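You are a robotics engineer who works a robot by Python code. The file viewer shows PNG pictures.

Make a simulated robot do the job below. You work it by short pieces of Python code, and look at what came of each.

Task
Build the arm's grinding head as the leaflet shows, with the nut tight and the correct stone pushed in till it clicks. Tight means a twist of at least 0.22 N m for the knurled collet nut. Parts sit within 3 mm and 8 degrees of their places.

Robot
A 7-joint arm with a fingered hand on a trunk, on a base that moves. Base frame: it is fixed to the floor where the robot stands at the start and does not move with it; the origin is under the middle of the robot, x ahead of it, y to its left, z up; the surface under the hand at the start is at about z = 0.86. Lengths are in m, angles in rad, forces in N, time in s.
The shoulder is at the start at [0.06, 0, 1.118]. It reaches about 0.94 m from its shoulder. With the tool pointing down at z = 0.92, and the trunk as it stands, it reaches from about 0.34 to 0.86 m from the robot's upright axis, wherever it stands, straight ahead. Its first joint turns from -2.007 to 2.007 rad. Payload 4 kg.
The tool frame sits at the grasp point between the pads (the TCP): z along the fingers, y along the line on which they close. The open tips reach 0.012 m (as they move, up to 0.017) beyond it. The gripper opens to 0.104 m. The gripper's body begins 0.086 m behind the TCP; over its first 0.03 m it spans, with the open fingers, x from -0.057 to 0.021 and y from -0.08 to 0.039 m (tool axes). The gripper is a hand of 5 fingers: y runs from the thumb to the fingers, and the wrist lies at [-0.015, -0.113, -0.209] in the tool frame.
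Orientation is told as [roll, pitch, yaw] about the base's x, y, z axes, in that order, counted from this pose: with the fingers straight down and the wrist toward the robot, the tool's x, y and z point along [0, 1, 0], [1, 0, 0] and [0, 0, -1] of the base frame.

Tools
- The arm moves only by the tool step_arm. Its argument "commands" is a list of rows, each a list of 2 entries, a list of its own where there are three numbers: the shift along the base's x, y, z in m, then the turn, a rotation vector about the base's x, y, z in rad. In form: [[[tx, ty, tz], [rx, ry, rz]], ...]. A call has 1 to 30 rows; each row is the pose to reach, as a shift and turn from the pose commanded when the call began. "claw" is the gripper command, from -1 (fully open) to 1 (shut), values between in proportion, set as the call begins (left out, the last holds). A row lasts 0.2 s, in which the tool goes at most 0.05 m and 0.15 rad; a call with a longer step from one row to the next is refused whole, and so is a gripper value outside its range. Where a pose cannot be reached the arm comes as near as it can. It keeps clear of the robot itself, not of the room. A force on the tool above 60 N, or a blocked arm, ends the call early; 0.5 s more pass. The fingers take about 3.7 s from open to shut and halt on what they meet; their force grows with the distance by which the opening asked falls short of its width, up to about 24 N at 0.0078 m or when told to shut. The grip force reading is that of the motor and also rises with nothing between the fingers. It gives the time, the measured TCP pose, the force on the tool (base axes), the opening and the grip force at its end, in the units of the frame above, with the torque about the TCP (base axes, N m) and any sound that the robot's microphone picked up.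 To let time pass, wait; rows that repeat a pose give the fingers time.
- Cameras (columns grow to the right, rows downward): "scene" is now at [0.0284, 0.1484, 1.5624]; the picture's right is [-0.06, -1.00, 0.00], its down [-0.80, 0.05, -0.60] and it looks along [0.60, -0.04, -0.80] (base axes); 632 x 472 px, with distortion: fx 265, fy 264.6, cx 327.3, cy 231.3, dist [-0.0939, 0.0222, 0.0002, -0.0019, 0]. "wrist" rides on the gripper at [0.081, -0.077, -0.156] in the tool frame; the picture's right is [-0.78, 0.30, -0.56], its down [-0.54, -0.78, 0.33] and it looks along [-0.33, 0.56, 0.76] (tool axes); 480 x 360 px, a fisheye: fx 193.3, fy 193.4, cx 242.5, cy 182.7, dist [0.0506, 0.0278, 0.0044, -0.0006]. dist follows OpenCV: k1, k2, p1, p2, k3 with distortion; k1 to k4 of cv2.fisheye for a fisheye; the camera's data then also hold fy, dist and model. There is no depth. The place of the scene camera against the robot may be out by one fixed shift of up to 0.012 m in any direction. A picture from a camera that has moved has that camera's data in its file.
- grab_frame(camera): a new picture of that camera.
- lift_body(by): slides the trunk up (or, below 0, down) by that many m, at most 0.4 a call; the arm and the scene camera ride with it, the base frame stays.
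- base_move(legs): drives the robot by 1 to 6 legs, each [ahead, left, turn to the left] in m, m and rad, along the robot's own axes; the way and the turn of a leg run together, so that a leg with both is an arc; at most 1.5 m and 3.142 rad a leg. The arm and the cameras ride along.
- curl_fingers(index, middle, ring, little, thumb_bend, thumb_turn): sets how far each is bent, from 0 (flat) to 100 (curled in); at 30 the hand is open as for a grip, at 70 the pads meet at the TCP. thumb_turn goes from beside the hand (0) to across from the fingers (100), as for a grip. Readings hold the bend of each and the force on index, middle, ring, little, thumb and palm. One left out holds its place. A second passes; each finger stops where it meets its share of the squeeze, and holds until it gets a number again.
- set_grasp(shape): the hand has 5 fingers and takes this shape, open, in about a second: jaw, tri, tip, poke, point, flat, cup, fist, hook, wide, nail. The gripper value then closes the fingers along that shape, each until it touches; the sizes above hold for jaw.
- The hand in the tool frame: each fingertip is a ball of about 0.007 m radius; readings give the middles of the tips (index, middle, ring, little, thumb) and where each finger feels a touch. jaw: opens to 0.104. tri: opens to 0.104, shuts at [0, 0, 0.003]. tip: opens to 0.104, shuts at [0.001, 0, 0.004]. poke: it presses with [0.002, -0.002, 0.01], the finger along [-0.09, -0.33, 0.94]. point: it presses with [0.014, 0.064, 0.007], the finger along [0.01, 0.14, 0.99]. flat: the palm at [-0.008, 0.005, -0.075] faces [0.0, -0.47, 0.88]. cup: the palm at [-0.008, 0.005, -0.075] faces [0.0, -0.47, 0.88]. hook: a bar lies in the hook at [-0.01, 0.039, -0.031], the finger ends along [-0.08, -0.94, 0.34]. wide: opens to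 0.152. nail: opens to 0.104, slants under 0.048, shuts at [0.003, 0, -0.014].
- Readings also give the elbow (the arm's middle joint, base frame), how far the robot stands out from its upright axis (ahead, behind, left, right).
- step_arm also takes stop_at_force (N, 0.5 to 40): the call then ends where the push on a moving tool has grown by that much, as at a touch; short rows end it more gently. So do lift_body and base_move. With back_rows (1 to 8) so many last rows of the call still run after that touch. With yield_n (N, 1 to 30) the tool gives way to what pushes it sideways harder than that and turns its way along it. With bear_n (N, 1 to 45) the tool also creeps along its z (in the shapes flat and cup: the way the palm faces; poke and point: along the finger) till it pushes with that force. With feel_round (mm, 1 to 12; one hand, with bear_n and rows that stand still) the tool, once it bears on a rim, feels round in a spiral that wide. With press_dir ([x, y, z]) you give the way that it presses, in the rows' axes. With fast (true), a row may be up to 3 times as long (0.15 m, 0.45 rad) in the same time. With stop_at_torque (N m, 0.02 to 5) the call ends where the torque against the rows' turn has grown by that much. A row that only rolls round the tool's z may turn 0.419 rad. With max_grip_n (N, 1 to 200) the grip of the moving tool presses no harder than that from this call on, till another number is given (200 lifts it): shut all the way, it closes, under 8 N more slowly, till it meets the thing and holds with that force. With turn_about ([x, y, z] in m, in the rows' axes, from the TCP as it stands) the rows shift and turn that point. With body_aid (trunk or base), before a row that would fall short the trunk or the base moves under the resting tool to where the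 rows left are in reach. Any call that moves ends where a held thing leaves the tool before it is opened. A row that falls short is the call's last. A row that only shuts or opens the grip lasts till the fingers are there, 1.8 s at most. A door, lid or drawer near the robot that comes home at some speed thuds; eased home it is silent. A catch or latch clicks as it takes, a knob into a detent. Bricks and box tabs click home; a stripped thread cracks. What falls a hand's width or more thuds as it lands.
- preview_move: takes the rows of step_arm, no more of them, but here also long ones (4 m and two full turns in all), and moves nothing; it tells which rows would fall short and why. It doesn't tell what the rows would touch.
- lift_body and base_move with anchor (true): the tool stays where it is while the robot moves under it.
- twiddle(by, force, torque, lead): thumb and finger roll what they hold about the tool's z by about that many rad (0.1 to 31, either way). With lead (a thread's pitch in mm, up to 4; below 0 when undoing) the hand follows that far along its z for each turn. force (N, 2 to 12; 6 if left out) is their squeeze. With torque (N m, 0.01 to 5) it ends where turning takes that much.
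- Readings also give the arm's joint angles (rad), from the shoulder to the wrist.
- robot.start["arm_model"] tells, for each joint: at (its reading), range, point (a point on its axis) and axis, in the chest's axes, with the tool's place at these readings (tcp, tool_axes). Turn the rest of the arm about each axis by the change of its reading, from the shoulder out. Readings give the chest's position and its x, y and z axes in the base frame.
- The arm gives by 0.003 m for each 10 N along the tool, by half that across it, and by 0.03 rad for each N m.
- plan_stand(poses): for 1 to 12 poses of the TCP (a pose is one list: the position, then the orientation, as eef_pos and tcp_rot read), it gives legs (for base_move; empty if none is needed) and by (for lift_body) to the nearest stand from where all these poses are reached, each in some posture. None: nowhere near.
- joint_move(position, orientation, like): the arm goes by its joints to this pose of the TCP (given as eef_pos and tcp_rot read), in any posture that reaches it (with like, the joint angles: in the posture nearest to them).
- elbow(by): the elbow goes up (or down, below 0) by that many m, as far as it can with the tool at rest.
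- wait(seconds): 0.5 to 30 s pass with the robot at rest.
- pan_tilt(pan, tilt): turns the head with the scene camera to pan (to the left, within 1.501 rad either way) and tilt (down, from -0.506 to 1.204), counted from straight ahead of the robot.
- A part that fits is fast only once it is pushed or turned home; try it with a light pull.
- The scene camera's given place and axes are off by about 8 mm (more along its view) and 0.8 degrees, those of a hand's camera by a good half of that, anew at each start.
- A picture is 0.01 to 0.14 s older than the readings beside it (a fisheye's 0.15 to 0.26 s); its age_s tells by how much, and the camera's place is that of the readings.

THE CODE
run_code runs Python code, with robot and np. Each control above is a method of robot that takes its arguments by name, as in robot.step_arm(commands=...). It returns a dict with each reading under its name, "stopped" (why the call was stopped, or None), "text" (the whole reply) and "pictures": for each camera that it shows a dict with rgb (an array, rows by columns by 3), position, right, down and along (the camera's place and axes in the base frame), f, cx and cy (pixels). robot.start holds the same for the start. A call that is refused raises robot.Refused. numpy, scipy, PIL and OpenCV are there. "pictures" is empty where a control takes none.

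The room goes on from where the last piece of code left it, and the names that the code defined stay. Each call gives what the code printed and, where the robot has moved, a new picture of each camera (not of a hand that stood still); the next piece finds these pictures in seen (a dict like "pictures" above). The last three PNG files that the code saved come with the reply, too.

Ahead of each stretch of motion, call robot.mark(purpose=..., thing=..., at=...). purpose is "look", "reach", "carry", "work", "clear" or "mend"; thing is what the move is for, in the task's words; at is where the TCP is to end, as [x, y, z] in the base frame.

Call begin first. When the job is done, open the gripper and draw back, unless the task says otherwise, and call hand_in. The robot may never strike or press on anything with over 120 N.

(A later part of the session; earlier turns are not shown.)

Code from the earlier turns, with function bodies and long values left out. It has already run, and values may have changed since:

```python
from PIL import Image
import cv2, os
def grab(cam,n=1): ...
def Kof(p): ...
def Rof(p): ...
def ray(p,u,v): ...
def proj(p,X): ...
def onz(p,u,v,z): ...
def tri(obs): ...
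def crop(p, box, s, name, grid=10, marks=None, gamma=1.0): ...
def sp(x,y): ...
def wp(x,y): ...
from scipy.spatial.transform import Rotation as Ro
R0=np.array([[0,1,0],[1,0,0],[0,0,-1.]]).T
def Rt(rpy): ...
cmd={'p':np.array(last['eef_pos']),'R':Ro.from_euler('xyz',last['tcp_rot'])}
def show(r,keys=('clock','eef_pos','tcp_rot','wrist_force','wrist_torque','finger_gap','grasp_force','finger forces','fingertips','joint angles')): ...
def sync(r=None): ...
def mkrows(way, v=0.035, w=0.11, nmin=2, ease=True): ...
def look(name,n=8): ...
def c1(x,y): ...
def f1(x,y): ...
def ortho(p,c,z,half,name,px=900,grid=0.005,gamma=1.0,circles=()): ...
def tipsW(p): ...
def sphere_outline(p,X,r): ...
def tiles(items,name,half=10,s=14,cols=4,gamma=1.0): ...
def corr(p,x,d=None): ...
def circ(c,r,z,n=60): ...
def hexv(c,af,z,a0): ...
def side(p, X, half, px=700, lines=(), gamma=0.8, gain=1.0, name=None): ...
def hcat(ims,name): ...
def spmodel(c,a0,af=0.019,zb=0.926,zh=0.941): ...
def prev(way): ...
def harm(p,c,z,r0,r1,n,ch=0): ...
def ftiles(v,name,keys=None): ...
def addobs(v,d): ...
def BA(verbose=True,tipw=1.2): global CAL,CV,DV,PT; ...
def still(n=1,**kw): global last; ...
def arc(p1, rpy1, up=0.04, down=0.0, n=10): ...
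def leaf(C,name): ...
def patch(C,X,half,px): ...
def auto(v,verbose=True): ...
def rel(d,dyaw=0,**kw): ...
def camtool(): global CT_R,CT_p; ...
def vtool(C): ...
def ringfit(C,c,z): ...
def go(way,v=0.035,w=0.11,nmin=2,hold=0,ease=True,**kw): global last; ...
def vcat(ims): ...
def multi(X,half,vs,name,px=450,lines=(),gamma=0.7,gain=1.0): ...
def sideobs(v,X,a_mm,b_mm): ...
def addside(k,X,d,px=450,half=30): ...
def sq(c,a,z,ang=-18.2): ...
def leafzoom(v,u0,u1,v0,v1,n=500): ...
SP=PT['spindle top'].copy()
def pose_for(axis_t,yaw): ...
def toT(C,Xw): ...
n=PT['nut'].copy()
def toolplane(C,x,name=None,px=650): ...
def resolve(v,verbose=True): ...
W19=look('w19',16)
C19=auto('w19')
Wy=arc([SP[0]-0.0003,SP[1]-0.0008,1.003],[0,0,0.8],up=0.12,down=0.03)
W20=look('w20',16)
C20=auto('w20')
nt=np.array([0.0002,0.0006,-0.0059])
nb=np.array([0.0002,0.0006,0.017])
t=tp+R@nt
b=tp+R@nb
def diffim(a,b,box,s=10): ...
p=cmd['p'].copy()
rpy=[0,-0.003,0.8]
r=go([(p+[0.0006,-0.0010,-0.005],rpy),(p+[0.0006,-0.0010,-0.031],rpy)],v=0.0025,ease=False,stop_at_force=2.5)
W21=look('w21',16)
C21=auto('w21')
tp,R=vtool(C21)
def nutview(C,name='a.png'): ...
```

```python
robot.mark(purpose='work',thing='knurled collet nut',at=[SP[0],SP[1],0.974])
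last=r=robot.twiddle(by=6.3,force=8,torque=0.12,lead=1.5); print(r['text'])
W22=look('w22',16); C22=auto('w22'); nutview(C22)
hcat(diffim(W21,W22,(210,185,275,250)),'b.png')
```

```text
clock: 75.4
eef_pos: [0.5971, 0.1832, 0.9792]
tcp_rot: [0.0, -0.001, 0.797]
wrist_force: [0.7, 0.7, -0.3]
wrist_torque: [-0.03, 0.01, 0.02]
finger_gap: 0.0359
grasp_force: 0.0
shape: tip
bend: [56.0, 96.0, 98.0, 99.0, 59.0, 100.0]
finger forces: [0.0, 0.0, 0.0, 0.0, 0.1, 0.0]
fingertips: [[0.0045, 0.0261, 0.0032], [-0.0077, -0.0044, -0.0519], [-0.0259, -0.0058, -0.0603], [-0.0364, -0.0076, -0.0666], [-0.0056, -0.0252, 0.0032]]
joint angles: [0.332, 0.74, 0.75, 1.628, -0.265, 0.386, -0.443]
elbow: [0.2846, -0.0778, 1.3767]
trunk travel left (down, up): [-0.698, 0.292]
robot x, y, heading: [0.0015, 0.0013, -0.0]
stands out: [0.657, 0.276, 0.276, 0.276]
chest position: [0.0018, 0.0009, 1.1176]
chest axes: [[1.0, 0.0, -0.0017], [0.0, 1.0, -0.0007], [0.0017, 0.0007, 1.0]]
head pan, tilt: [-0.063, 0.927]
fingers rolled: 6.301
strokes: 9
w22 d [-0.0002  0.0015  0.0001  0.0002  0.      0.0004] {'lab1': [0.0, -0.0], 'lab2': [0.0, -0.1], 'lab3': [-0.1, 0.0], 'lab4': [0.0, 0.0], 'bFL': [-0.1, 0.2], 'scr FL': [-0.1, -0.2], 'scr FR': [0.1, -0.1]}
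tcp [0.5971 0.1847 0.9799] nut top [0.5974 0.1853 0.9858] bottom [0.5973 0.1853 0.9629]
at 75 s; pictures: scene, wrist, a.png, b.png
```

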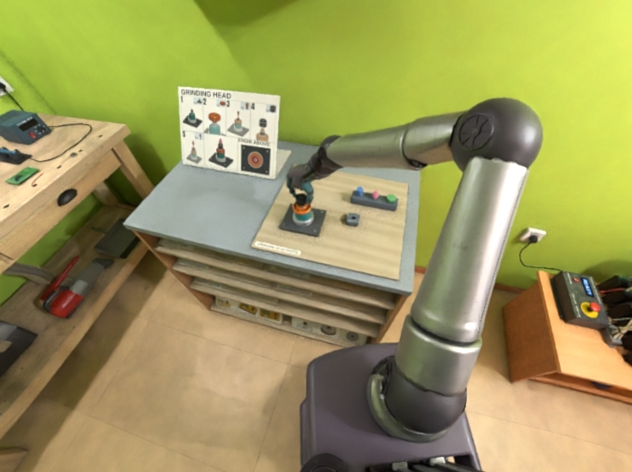

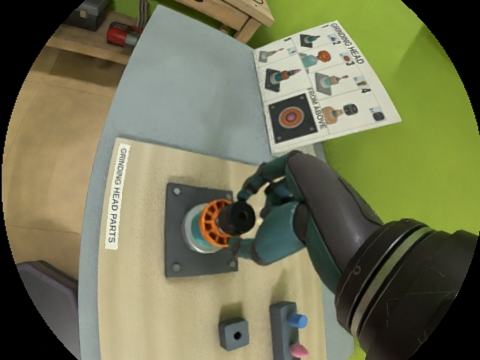

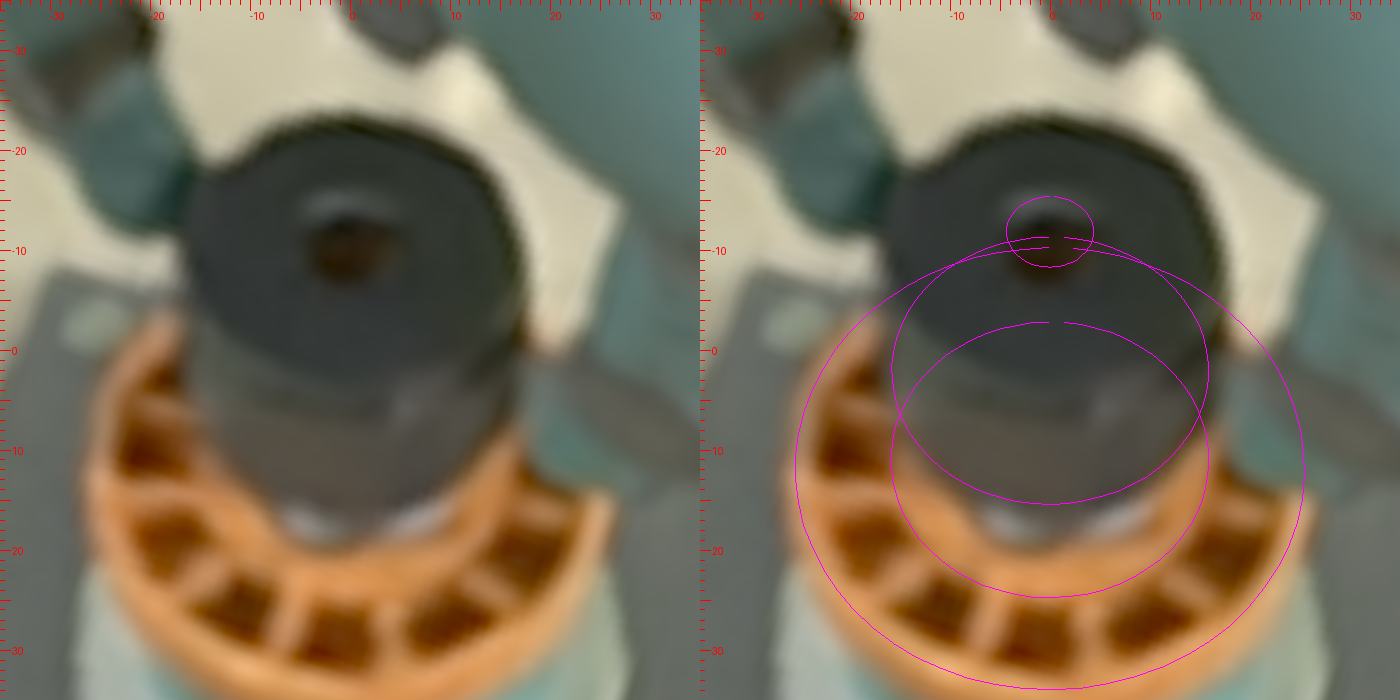

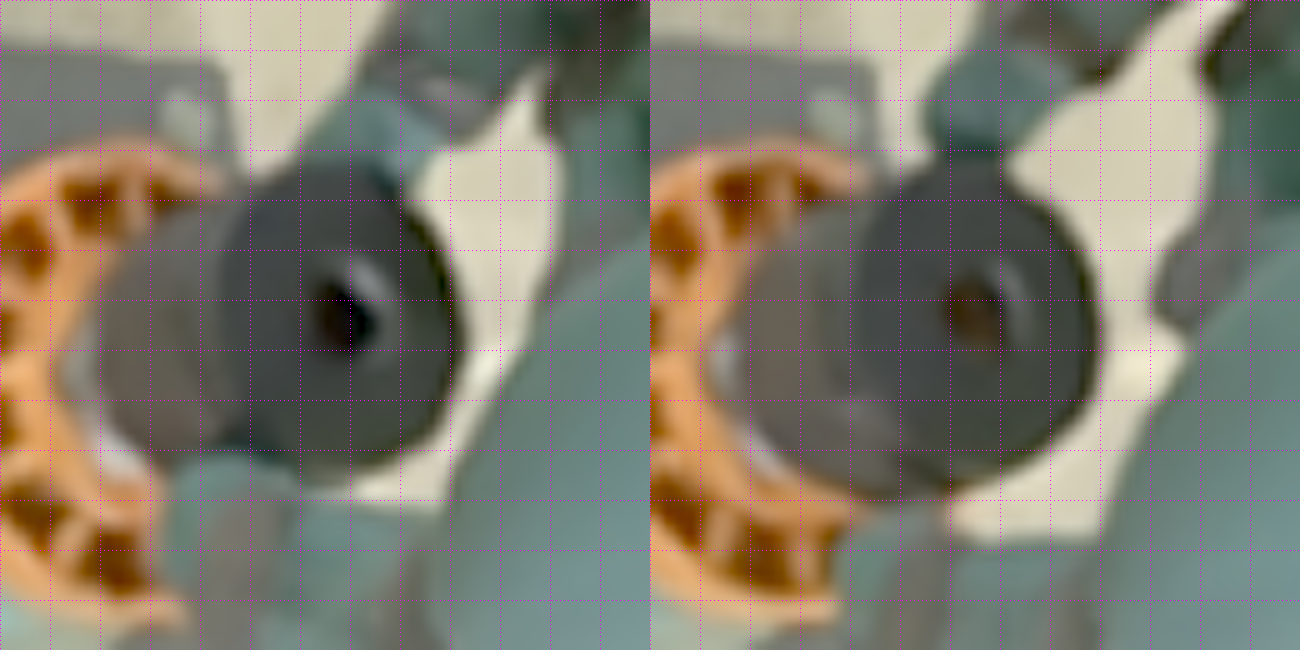

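```python
cmd['p']=np.array([0.5971,0.1847,0.9797])
r=rel([0.0003,0.0009,-0.0025],nmin=1,ease=False)
last=r=robot.twiddle(by=19,force=10,torque=0.32,lead=2.5); print(r['text'])
W23=look('w23',16); C23=auto('w23'); nutview(C23)
```

```text
clock: 134.1
eef_pos: [0.5729, 0.1774, 0.9742]
tcp_rot: [0.016, 0.001, -0.847]
wrist_force: [-0.1, -2.6, -0.5]
mean force: [-1.91, -2.96, 0.23]
wrist_torque: [-0.01, -0.02, -0.08]
finger_gap: 0.0
grasp_force: 7.3
shape: tip
bend: [65.0, 93.0, 95.0, 96.0, 70.0, 100.0]
finger forces: [3.5, 0.0, 0.0, 0.1, 0.0, 0.0]
fingertips: [[0.0015, 0.0083, 0.0049], [-0.0088, -0.0039, -0.0468], [-0.0251, -0.0068, -0.0542], [-0.0362, -0.0077, -0.062], [0.0001, -0.0054, 0.003]]
touch: [[0.0054, 0.009, 0.0009], -, -, -, -]
joint angles: [-1.082, 0.817, -0.82, 1.574, -0.086, 0.764, 1.41]
elbow: [0.1811, 0.2239, 1.3603]
trunk travel left (down, up): [-0.699, 0.291]
robot x, y, heading: [0.0015, 0.0013, -0.0]
stands out: [0.613, 0.276, 0.316, 0.276]
chest position: [0.0022, 0.0022, 1.1178]
chest axes: [[1.0, -0.0001, -0.0012], [0.0001, 1.0, -0.0014], [0.0012, 0.0014, 1.0]]
head pan, tilt: [-0.063, 0.927]
fingers rolled: 15.708
strokes: 21
stopped: the grip shut on nothing
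w23 d [ 0.0013 -0.     -0.0003 -0.0002  0.      0.001 ] {'lab1': [-0.1, -0.1], 'lab2': [0.0, 0.0], 'lab3': [0.2, 0.1], 'lab4': [0.2, 0.1], 'bFL': [0.3, -0.0], 'scr FL': [-0.3, -0.2], 'scr FR': [-0.1, -0.3], 'scr BL': [-0.6, 0.2]}
tcp [0.5728 0.1786 0.9725] nut top [0.5733 0.1782 0.9784] bottom [0.5736 0.1784 0.9555]
at 134 s; pictures: scene, wrist, a.png
```

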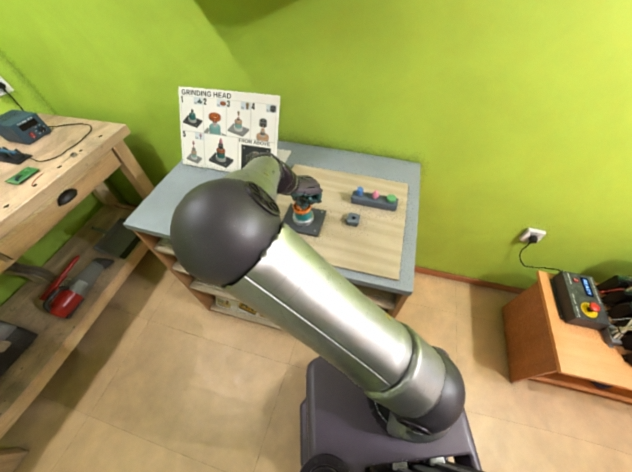

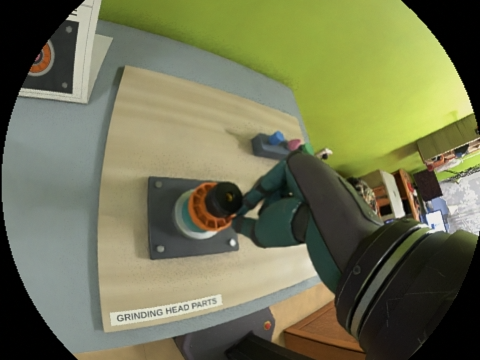

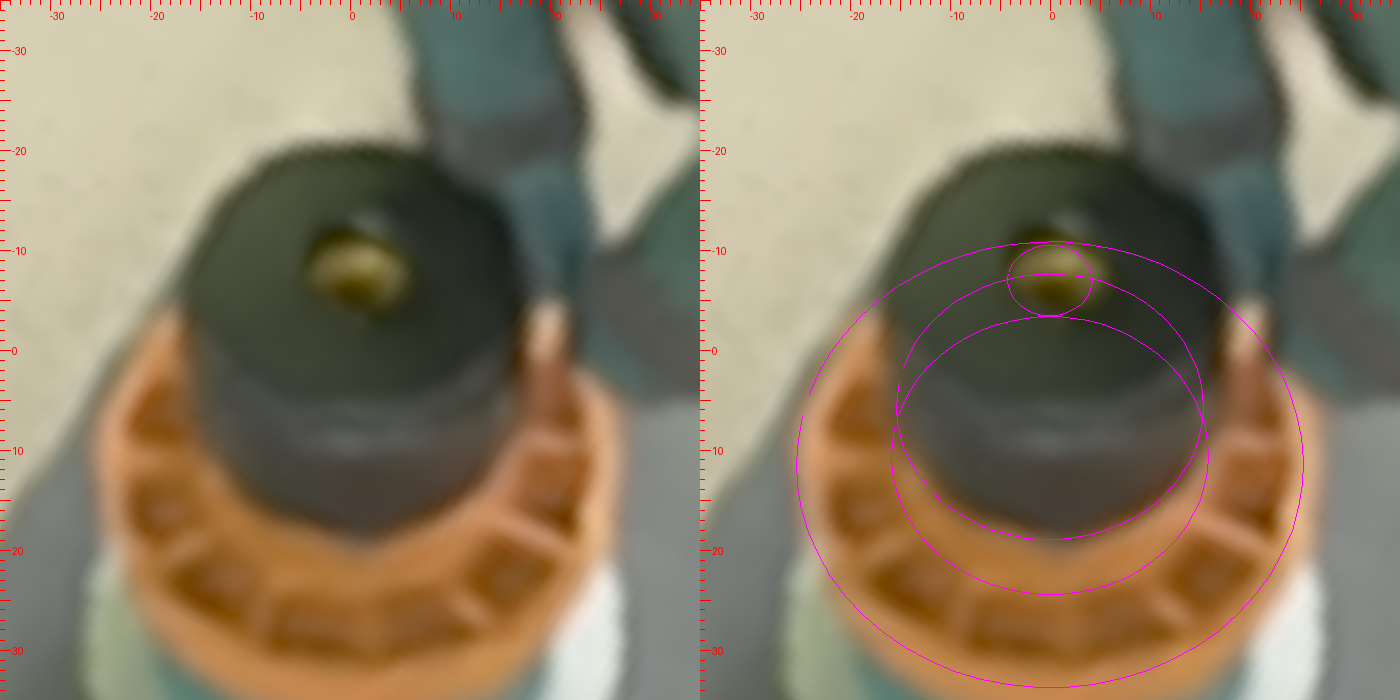

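```python
robot.mark(purpose='mend',thing='knurled collet nut',at=[SP[0],SP[1],0.972])
sync()
p=cmd['p'].copy(); rpy=cmd['R'].as_euler('xyz')
way=[(p+[-0.002,-0.002,0.003],rpy),(p+[-0.002,-0.002,0.016],rpy),([0.578,0.179,1.002],[0,0,-0.65]),([SP[0],SP[1],1.004],[0,0,0.55])]
r=go(way,v=0.012,w=0.12); show(r)
last=robot.set_grasp(shape='tri'); show(last,('eef_pos','finger_gap','fingertips'))
W24=look('w24',16); C24=auto('w24'); tp,R=vtool(C24); print(tp,Ro.from_matrix(R@R0.T).as_euler('xyz'))
def nutz(C,zt,name='a.png'):
    hcat([side(C,SP,0.035,px=700,gamma=0.6),side(C,SP,0.035,px=700,gamma=0.6,lines=[circ(SP,0.004,zt),circ(SP,0.016,zt-0.0229),circ(SP,0.0172,0.945),circ(SP,0.0275,0.945)])],name)
nutz(C24,0.9784)
```

```text
stopped: None
  clock 137.7
  eef_pos [0.5969, 0.1884, 1.0028]
  tcp_rot [-0.001, 0.007, 0.549]
  wrist_force [-0.4, 0.8, -0.1]
  wrist_torque [-0.01, -0.02, 0.04]
  finger_gap 0.0
  grasp_force 2.8
  finger forces [0.1, 0.1, 0.0, 0.0, 0.0, 0.0]
  fingertips [[0.002, 0.0062, 0.0041], [-0.0085, -0.0029, -0.0535], [-0.0249, -0.0047, -0.061], [-0.036, -0.0067, -0.0661], [-0.0004, -0.0051, 0.002]]
  joint angles [0.033, 0.567, 0.386, 1.663, -0.045, 0.326, -0.283]
stopped: None
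  eef_pos [0.5969, 0.1886, 1.0027]
  finger_gap 0.0934
  fingertips [[0.0081, 0.0558, 0.0049], [-0.0085, 0.0521, 0.0032], [-0.0254, -0.0073, -0.0568], [-0.0353, -0.0083, -0.062], [0.0001, -0.0574, 0.0022]]
w24 d [ 0.0002  0.0016 -0.0005  0.0003 -0.      0.    ] {'lab1': [-0.0, -0.1], 'lab2': [-0.1, -0.1], 'lab3': [-0.2, -0.1], 'lab4': [0.0, -0.1], 'bFL': [0.2, 0.4], 'scr FL': [-0.1, 0.3], 'scr FR': [0.3, -0.0], 'scr BL': [-0.1, -0.0]}
[0.598  0.1884 1.0021] [0.0001 0.005  0.5482]
at 139 s; pictures: scene, wrist, a.png
```

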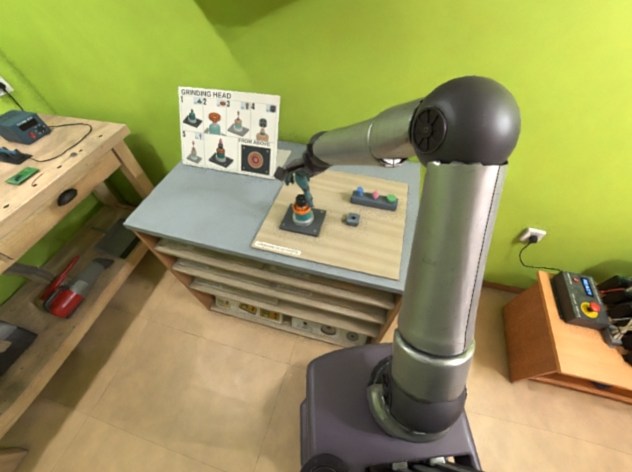

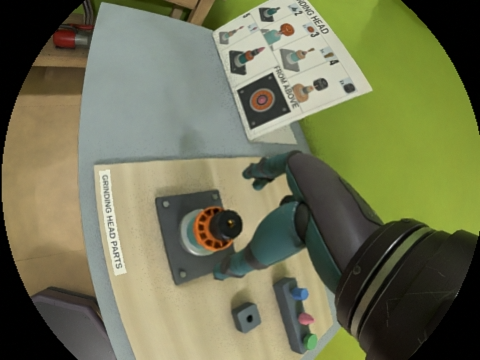

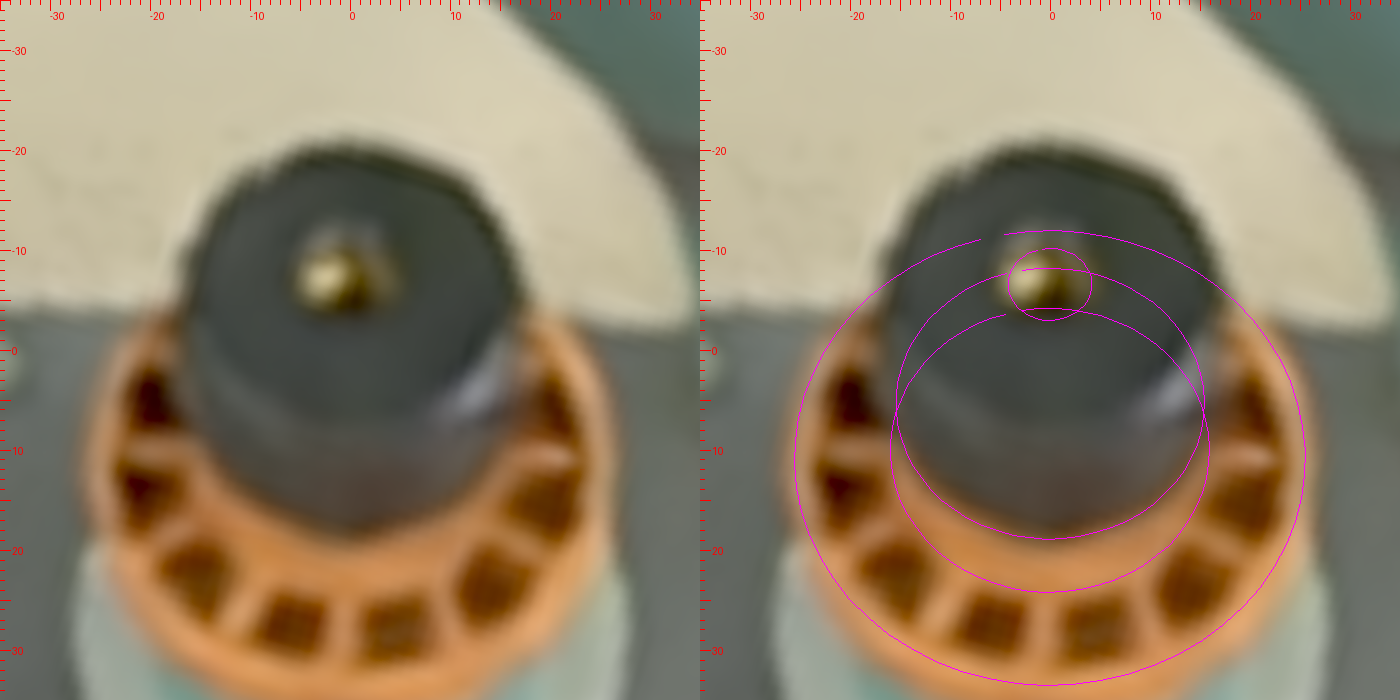

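```python
robot.mark(purpose='reach',thing='knurled collet nut',at=[SP[0],SP[1],0.9715])
d=SP-tp-R@np.array([0,0.0008,0]); d[2]=0.9715-1.0024; print(d)
r=go([(cmd['p']+d+[0,0.0004,0],[0,-0.004,0.55])],v=0.006,claw=0.18,max_grip_n=200); show(r,('eef_pos','tcp_rot','finger_gap','wrist_force'))
W25=look('w25',8); C25=auto('w25',False); tp,R=vtool(C25); e=R.T@(SP-tp); print(tp,e)
d=SP-tp-R@np.array([0,0.0008,0]); d[2]=0
if np.linalg.norm(d)<0.0007: d*=0
r=rel(d*0.8,nmin=1,ease=False,hold=4,claw=1); print(r['text'])
W26=look('w26',12); C26=auto('w26',False); print(vtool(C26)[0]); nutz(C26,0.9784)
```

```text
[-0.0009 -0.0026 -0.0309]
stopped: None
  eef_pos [0.5967, 0.1853, 0.972]
  tcp_rot [0.003, 0.0, 0.549]
  finger_gap 0.0417
  wrist_force [0.2, 0.2, -0.4]
[0.5975 0.186  0.9716] [0.0001 0.0003 0.0058]
clock: 142.9
eef_pos: [0.597, 0.1854, 0.9718]
tcp_rot: [0.001, -0.003, 0.552]
wrist_force: [0.8, 0.5, 0.1]
mean force: [0.94, 0.35, 0.01]
wrist_torque: [0.03, -0.01, 0.0]
finger_gap: 0.0242
grasp_force: 16.7
shape: tri
bend: [60.0, 61.0, 100.0, 100.0, 59.0, 100.0]
finger forces: [10.0, 7.2, 0.0, 0.0, 15.9, 0.0]
fingertips: [[0.0087, 0.0193, 0.0051], [-0.0093, 0.0189, 0.0035], [-0.0245, -0.0054, -0.064], [-0.036, -0.006, -0.0689], [0.0002, -0.0219, 0.0027]]
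touch: [[0.0082, 0.0146, 0.0051], [-0.0086, 0.0149, 0.0046], -, -, [0.001, -0.0175, 0.0021]]
joint angles: [0.042, 0.62, 0.384, 1.695, -0.052, 0.243, -0.297]
elbow: [0.2627, -0.0073, 1.4028]
joints allow a turn about the tool's z of: [2.967, -2.443]
trunk travel left (down, up): [-0.699, 0.291]
robot x, y, heading: [0.0015, 0.0013, -0.0]
stands out: [0.655, 0.276, 0.276, 0.276]
chest position: [0.001, 0.0008, 1.1183]
chest axes: [[1.0, 0.0, -0.0017], [0.0, 1.0, -0.001], [0.0017, 0.001, 1.0]]
head pan, tilt: [-0.063, 0.927]
[0.5968 0.1856 0.9711]
at 143 s; pictures: scene, wrist, a.png
```

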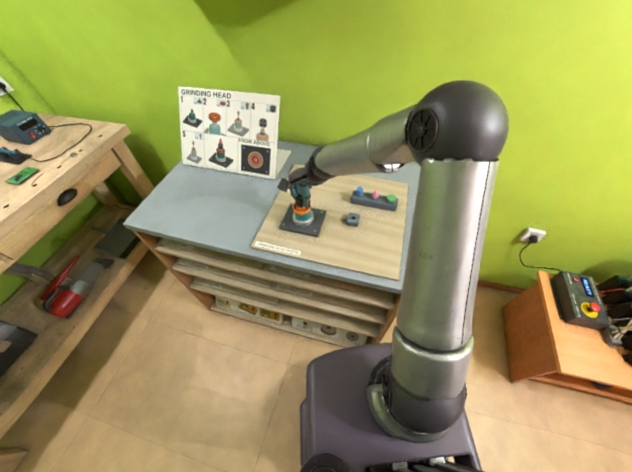

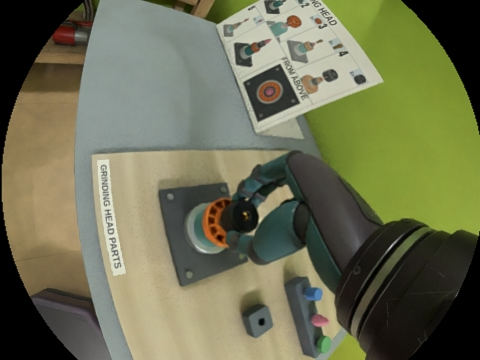

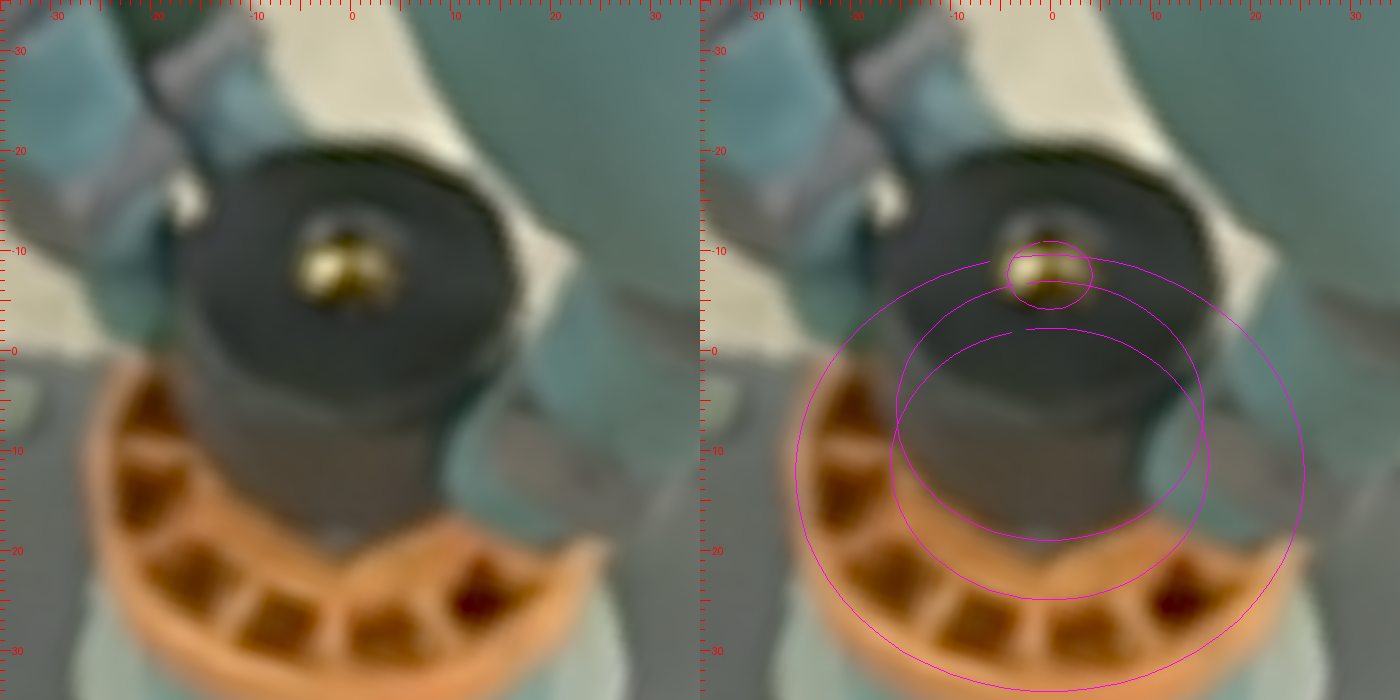

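```python
robot.mark(purpose='work',thing='knurled collet nut',at=[SP[0],SP[1],0.9715])
rows=[[[0,0,0],[0,0,-0.035*i]] for i in range(1,13)]
last=r=robot.step_arm(commands=rows,stop_at_torque=0.3); print(r['text'])
def meanwrench(n=10):
    F=[];T=[]
    for i in range(n):
        q=robot.grab_frame(camera='wrist')
        if 'wrist_torque' in q: F.append(q['wrist_force']);T.append(q['wrist_torque'])
    if F: print('F',np.mean(F,0),np.std(F,0),'T',np.mean(T,0),np.std(T,0))
    else: print(q.keys())
meanwrench()
W27=look('w27',12); C27=auto('w27',False); print(vtool(C27)[0]); nutz(C27,0.9784)
```

```text
clock: 146.2
eef_pos: [0.596, 0.1865, 0.9701]
tcp_rot: [0.004, 0.0, 0.238]
wrist_force: [1.4, 3.3, -0.7]
wrist_torque: [0.03, 0.02, 0.39]
finger_gap: 0.0217
grasp_force: 24.1
shape: tri
bend: [61.0, 61.0, 100.0, 100.0, 59.0, 100.0]
finger forces: [18.0, 11.4, 0.0, 0.0, 21.4, 0.1]
fingertips: [[0.0075, 0.0179, 0.0034], [-0.0099, 0.0185, 0.0027], [-0.0247, -0.0041, -0.0663], [-0.0372, -0.0052, -0.0711], [-0.0008, -0.0205, 0.0029]]
touch: [[0.0062, 0.0147, 0.0039], [-0.0078, 0.0158, 0.0031], -, -, [-0.0008, -0.016, 0.0026]]
joint angles: [-0.393, 0.571, -0.089, 1.728, -0.031, 0.201, 0.124]
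elbow: [0.2364, 0.0711, 1.4137]
joints allow a turn about the tool's z of: [2.618, -2.793]
trunk travel left (down, up): [-0.698, 0.292]
robot x, y, heading: [0.0015, 0.0013, -0.0]
stands out: [0.656, 0.276, 0.276, 0.276]
chest position: [0.0009, 0.0021, 1.1182]
chest axes: [[1.0, 0.0, -0.0017], [0.0, 1.0, -0.0015], [0.0017, 0.0015, 1.0]]
head pan, tilt: [-0.063, 0.927]
stopped in row 11: the torque grew by the amount asked; the commanded pose is now the measured one
dict_keys(['stopped', 'text', 'taken', 'pictures'])
[0.5961 0.1875 0.9707]
at 146 s; pictures: scene, wrist, a.png
```

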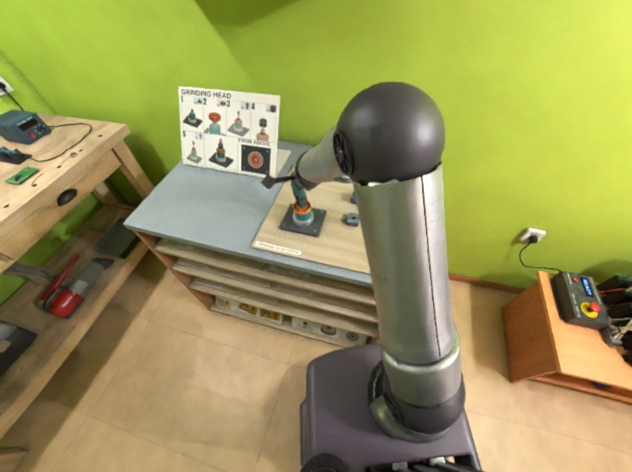

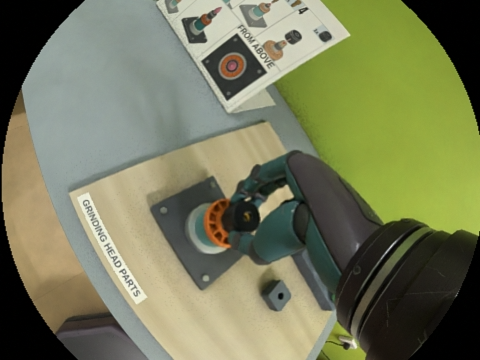

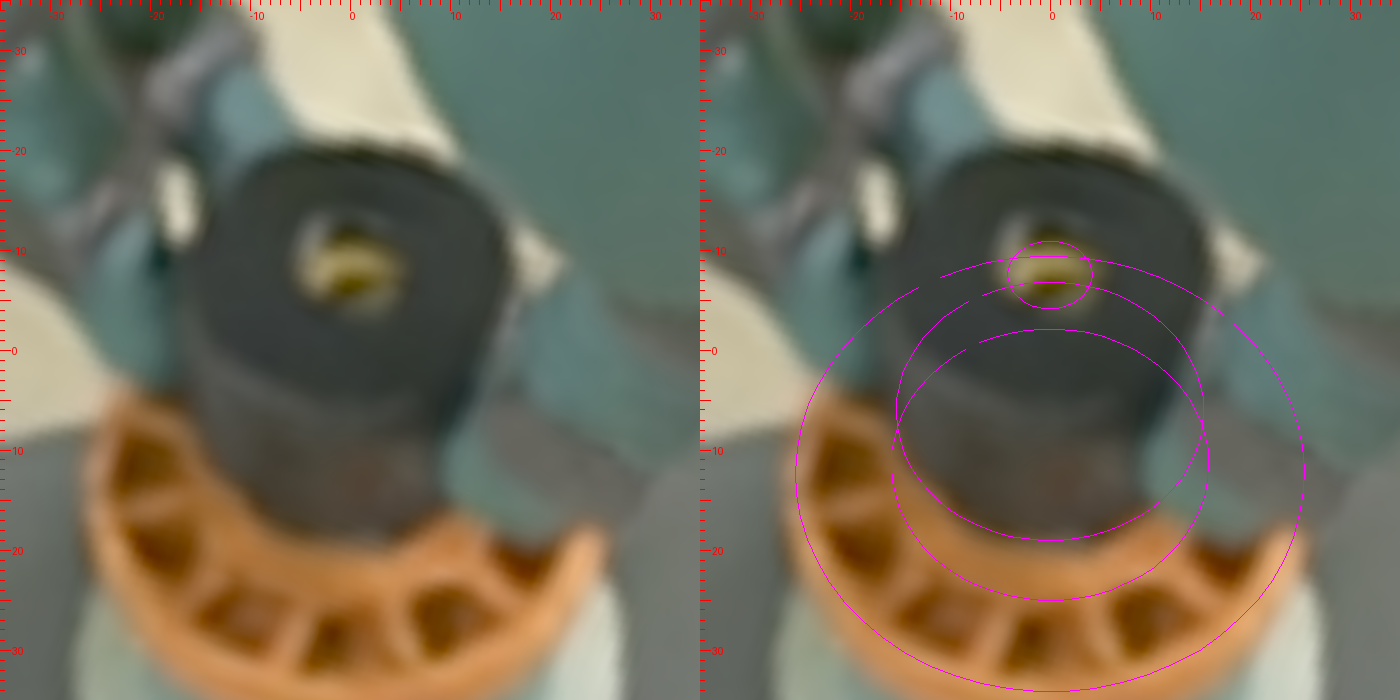

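```python
pk=PT['pink'].copy(); print(pk)
def stonemodel(c,zb=0.9045,zc=0.914,zt=0.934): return [circ(c,0.011,zb),circ(c,0.011,zc),circ(c,0.003,zt)]
def rect(c,a,b,z,ang=-18.2):
    t=np.radians(ang); e1=np.array([np.cos(t),np.sin(t),0]); e2=np.array([-np.sin(t),np.cos(t),0]); c=np.array([c[0],c[1],z])
    return np.array([c+i*a/2*e1+j*b/2*e2 for i,j in ((1,1),(1,-1),(-1,-1),(-1,1),(1,1))])
vs=['w2','w5','w13','w17','w19','w24']
multi([pk[0],pk[1],0.912],0.03,vs,'a.png',lines=stonemodel(pk)+[rect(pk,0.039,0.15,0.899)])
multi([pk[0],pk[1],0.912],0.025,vs,'b.png')
hcat([vcat([leafzoom(v,190,340,520,670,450),leafzoom(v,440,680,570,810,450)]) for v in ('w6','w20','s0')],'c.png')
```

```text
[ 0.6624 -0.0628  0.9329]
w2 az -36.4 el 24.4; w5 az -23.5 el 26.0; w13 az -59.4 el 38.1; w17 az -4.9 el 47.8; w19 az -3.4 el 44.6; w24 az -58.3 el 37.4; 
w2 az -36.4 el 24.4; w5 az -23.5 el 26.0; w13 az -59.4 el 38.1; w17 az -4.9 el 47.8; w19 az -3.4 el 44.6; w24 az -58.3 el 37.4;
at 146 s; pictures: a.png, b.png, c.png
```

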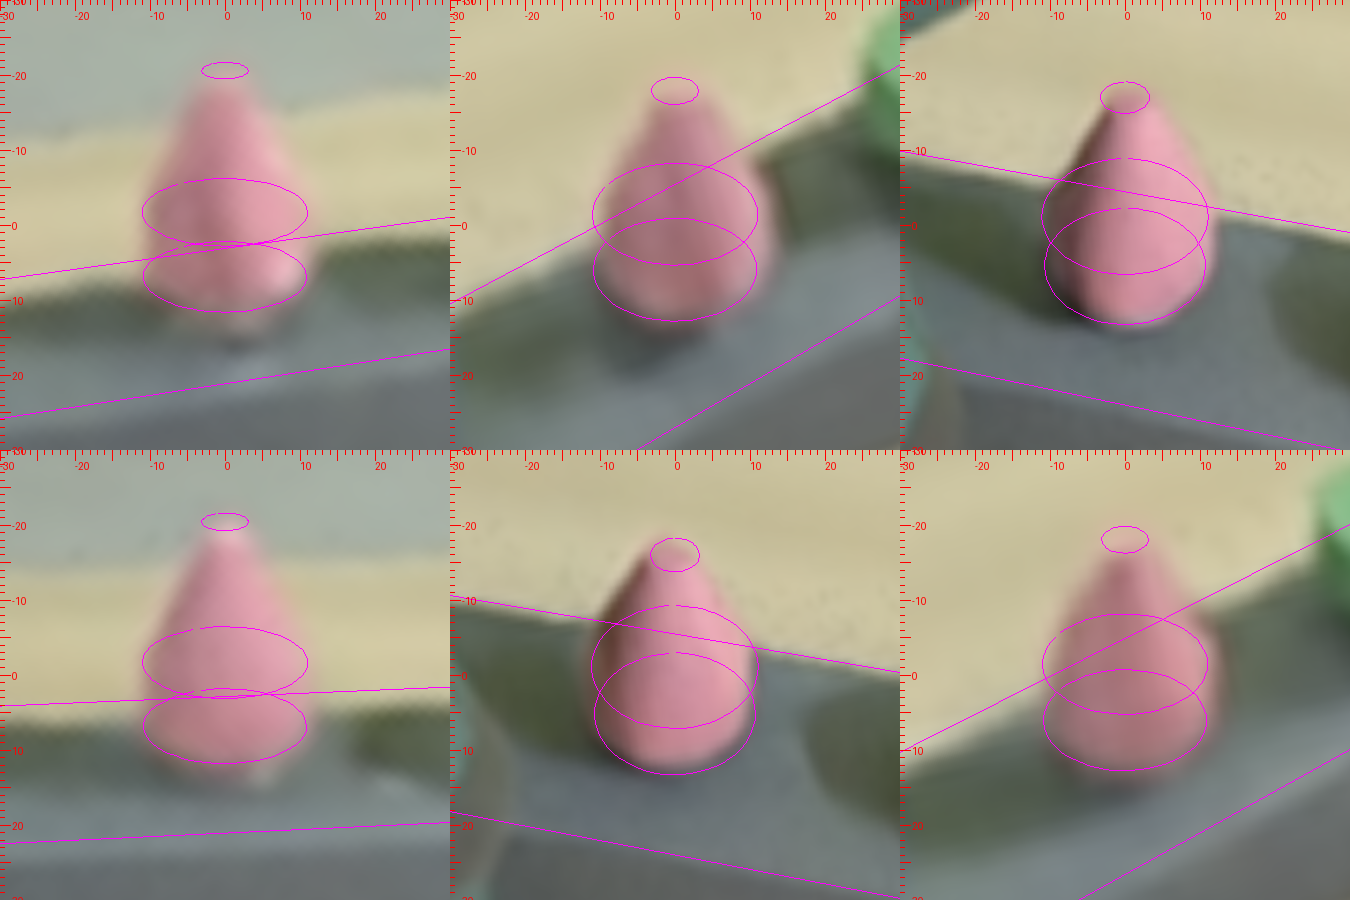

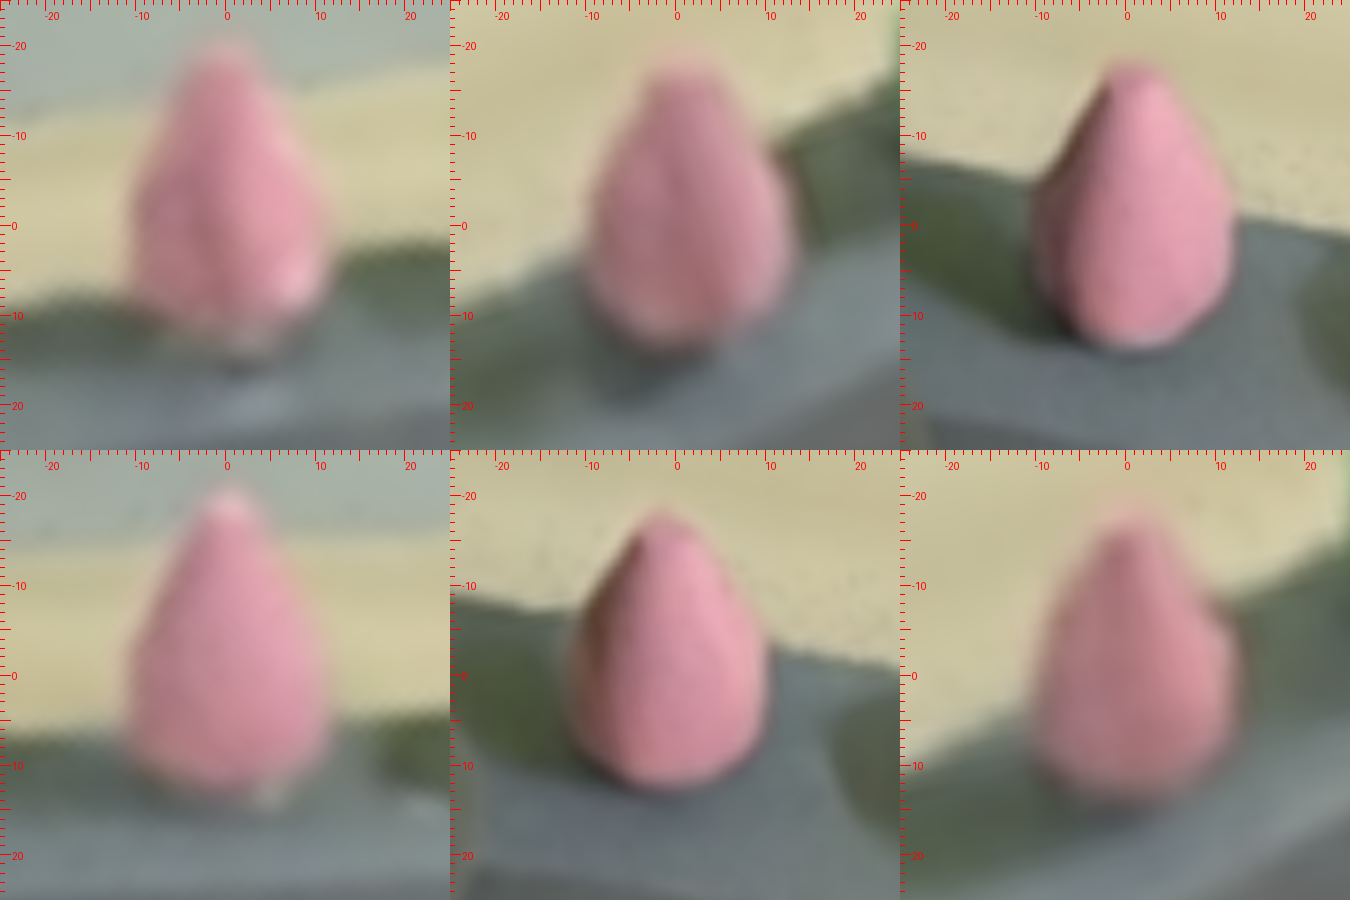

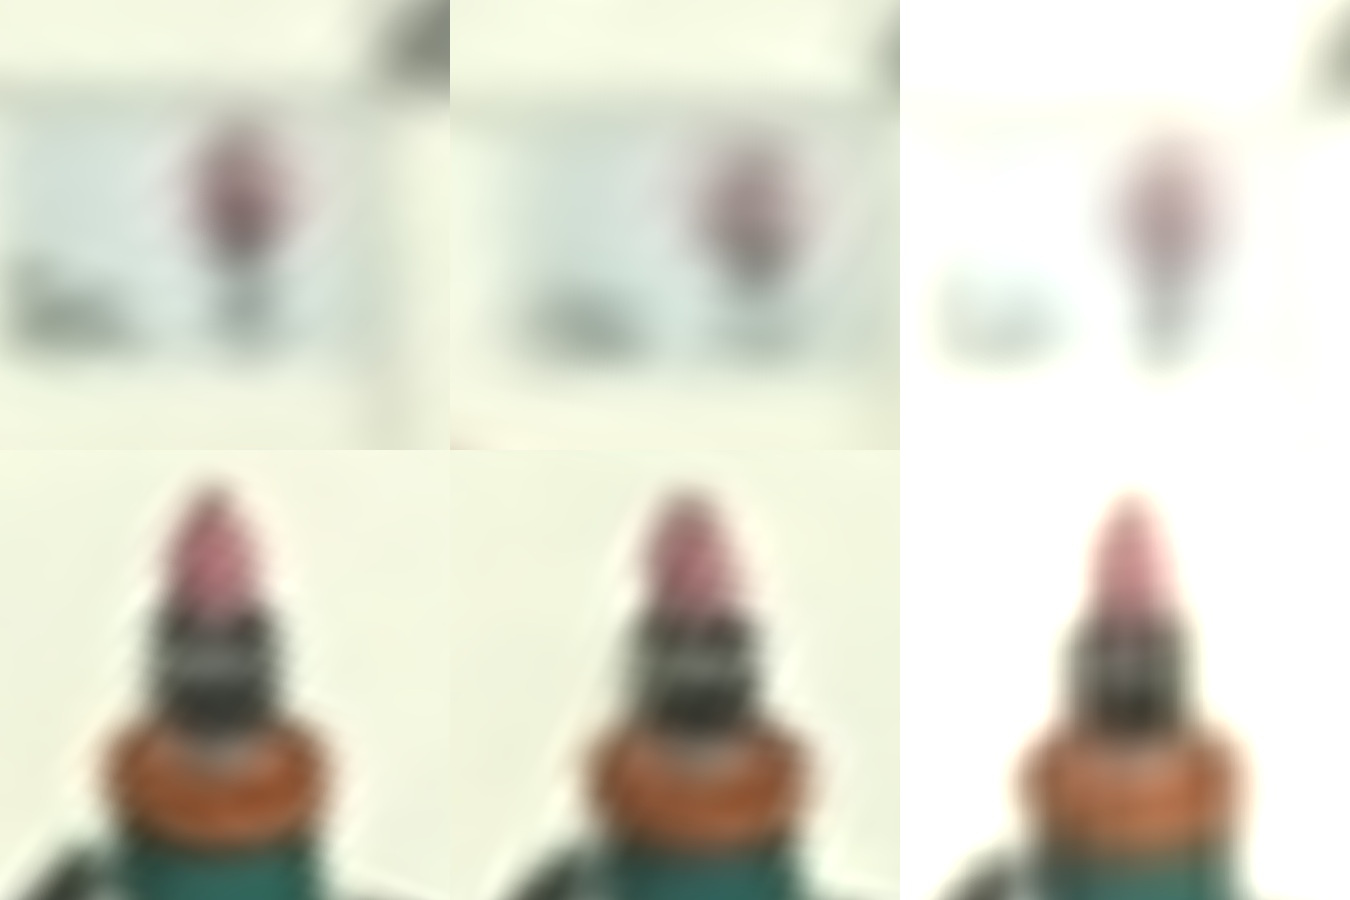

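```python
robot.mark(purpose='clear',thing='knurled collet nut',at=[0.597,0.186,1.005])
sync()
rows=[[[0,0,0],[0,0,0]]]*4+[[[0,0,z],[0,0,0]] for z in (0.003,0.011,0.023,0.034)]
last=robot.step_arm(commands=rows,claw=0.1); cmd['p']=cmd['p']+[0,0,0.034]; print(last['text'])
robot.mark(purpose='reach',thing='pink stone',at=[pk[0],pk[1],0.9148])
r=go(arc([pk[0]-0.0005,pk[1],0.945],[0,0,0.2],up=0.015,down=0.06),v=0.032,w=0.09,claw=0.28,max_grip_n=10); show(r)
W28=look('w28',16); C28=auto('w28'); tp,R=vtool(C28); print(tp,R.T@(pk-tp))
side(C28,[pk[0],pk[1],0.912],0.04,px=900,name='a.png',gamma=0.7,lines=stonemodel(pk)+[rect(pk,0.039,0.15,0.899)])
```

```text
clock: 149.1
eef_pos: [0.5958, 0.1852, 1.003]
tcp_rot: [0.002, 0.002, 0.23]
wrist_force: [-0.1, 0.4, 0.6]
wrist_torque: [0.02, -0.02, 0.0]
finger_gap: 0.0476
grasp_force: 0.2
shape: tri
bend: [52.0, 52.0, 95.0, 96.0, 51.0, 100.0]
finger forces: [0.0, 0.0, 0.0, 0.0, 0.0, 0.0]
fingertips: [[0.0079, 0.0306, 0.0037], [-0.0092, 0.0307, 0.004], [-0.0255, -0.0069, -0.0552], [-0.0362, -0.0084, -0.061], [-0.0005, -0.032, 0.0038]]
joint angles: [-0.4, 0.513, -0.099, 1.702, -0.033, 0.284, 0.129]
elbow: [0.2178, 0.0658, 1.4216]
joints allow a turn about the tool's z of: [2.443, -2.618]
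trunk travel left (down, up): [-0.698, 0.292]
robot x, y, heading: [0.0015, 0.0013, -0.0]
stands out: [0.664, 0.276, 0.276, 0.276]
chest position: [0.0006, 0.0017, 1.1181]
chest axes: [[1.0, 0.0, -0.0014], [0.0, 1.0, -0.0012], [0.0014, 0.0012, 1.0]]
head pan, tilt: [-0.063, 0.927]
stopped: None
  clock 151.7
  eef_pos [0.662, -0.0624, 0.9478]
  tcp_rot [-0.001, 0.005, 0.197]
  wrist_force [-0.2, 0.2, -0.3]
  wrist_torque [0.0, 0.0, 0.0]
  finger_gap 0.0369
  grasp_force 0.1
  finger forces [0.1, 0.0, 0.1, 0.0, 0.0, 0.1]
  fingertips [[0.0087, 0.0265, 0.004], [-0.0089, 0.0258, 0.0038], [-0.0255, -0.0069, -0.0552], [-0.0371, -0.0078, -0.0624], [-0.0003, -0.0273, 0.0033]]
  joint angles [0.436, 0.752, 0.346, 1.538, 0.099, 0.29, -0.536]
w28 d [ 0.0001  0.001  -0.0003  0.0002  0.0001  0.0005] {'bBL': [-0.6, -0.1], 'scr BL': [0.1, -0.0]}
[ 0.6611 -0.0614  0.9476] [-0.0016  0.0011  0.0146]
at 152 s; pictures: scene, wrist, a.png
```

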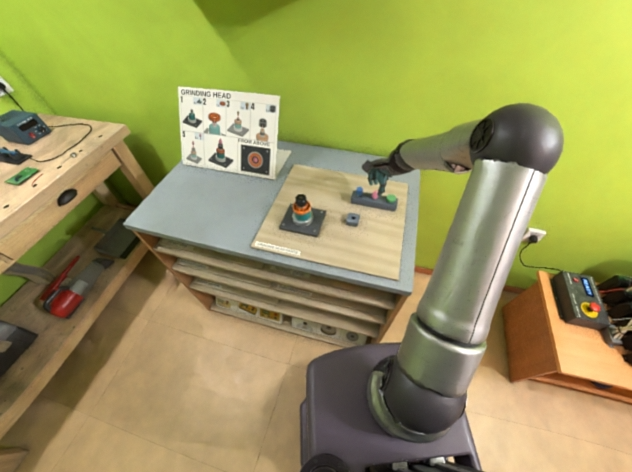

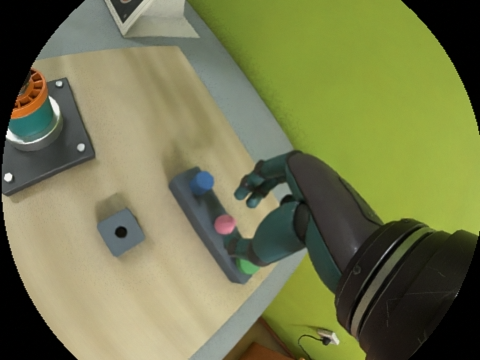

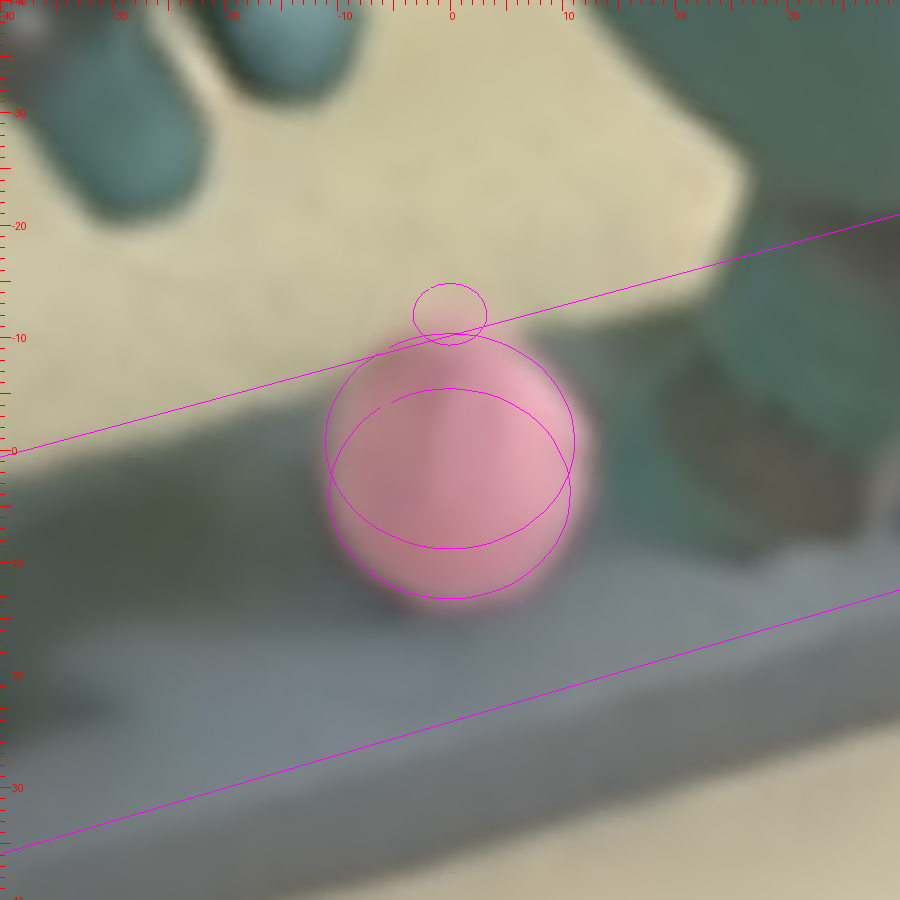

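```python
r=go([(cmd['p']+[-0.0005,-0.0016,-0.033],[0,-0.003,0.2])],v=0.011); show(r,('eef_pos','tcp_rot','wrist_force','finger forces'))
W29=look('w29',16); C29=auto('w29'); tp,R=vtool(C29); pk2=np.array([0.6612,-0.063,0.934]); print(tp,R.T@(pk2-tp))
ax=tp+R@np.array([0.0002,0.0008,0])
hcat([side(C29,[ax[0],ax[1],0.912],0.03,px=700,gamma=0.7),side(C29,[ax[0],ax[1],0.912],0.03,px=700,gamma=0.7,lines=stonemodel(ax,0.904,0.914,0.9335)+[rect(ax,0.039,0.15,0.899)])],'a.png')
```

```text
stopped: None
  eef_pos [0.659, -0.0639, 0.9141]
  tcp_rot [-0.004, -0.003, 0.198]
  wrist_force [-0.2, -0.5, 0.2]
  finger forces [0.0, 0.0, 0.1, 0.1, 0.0, 0.0]
w29 d [-0.0001 -0.     -0.0003 -0.0001  0.0002  0.    ] {'bBL': [-0.0, 0.0]}
[ 0.6594 -0.0648  0.9141] [ 0.0013  0.0022 -0.0199]
at 153 s; pictures: scene, wrist, a.png
```

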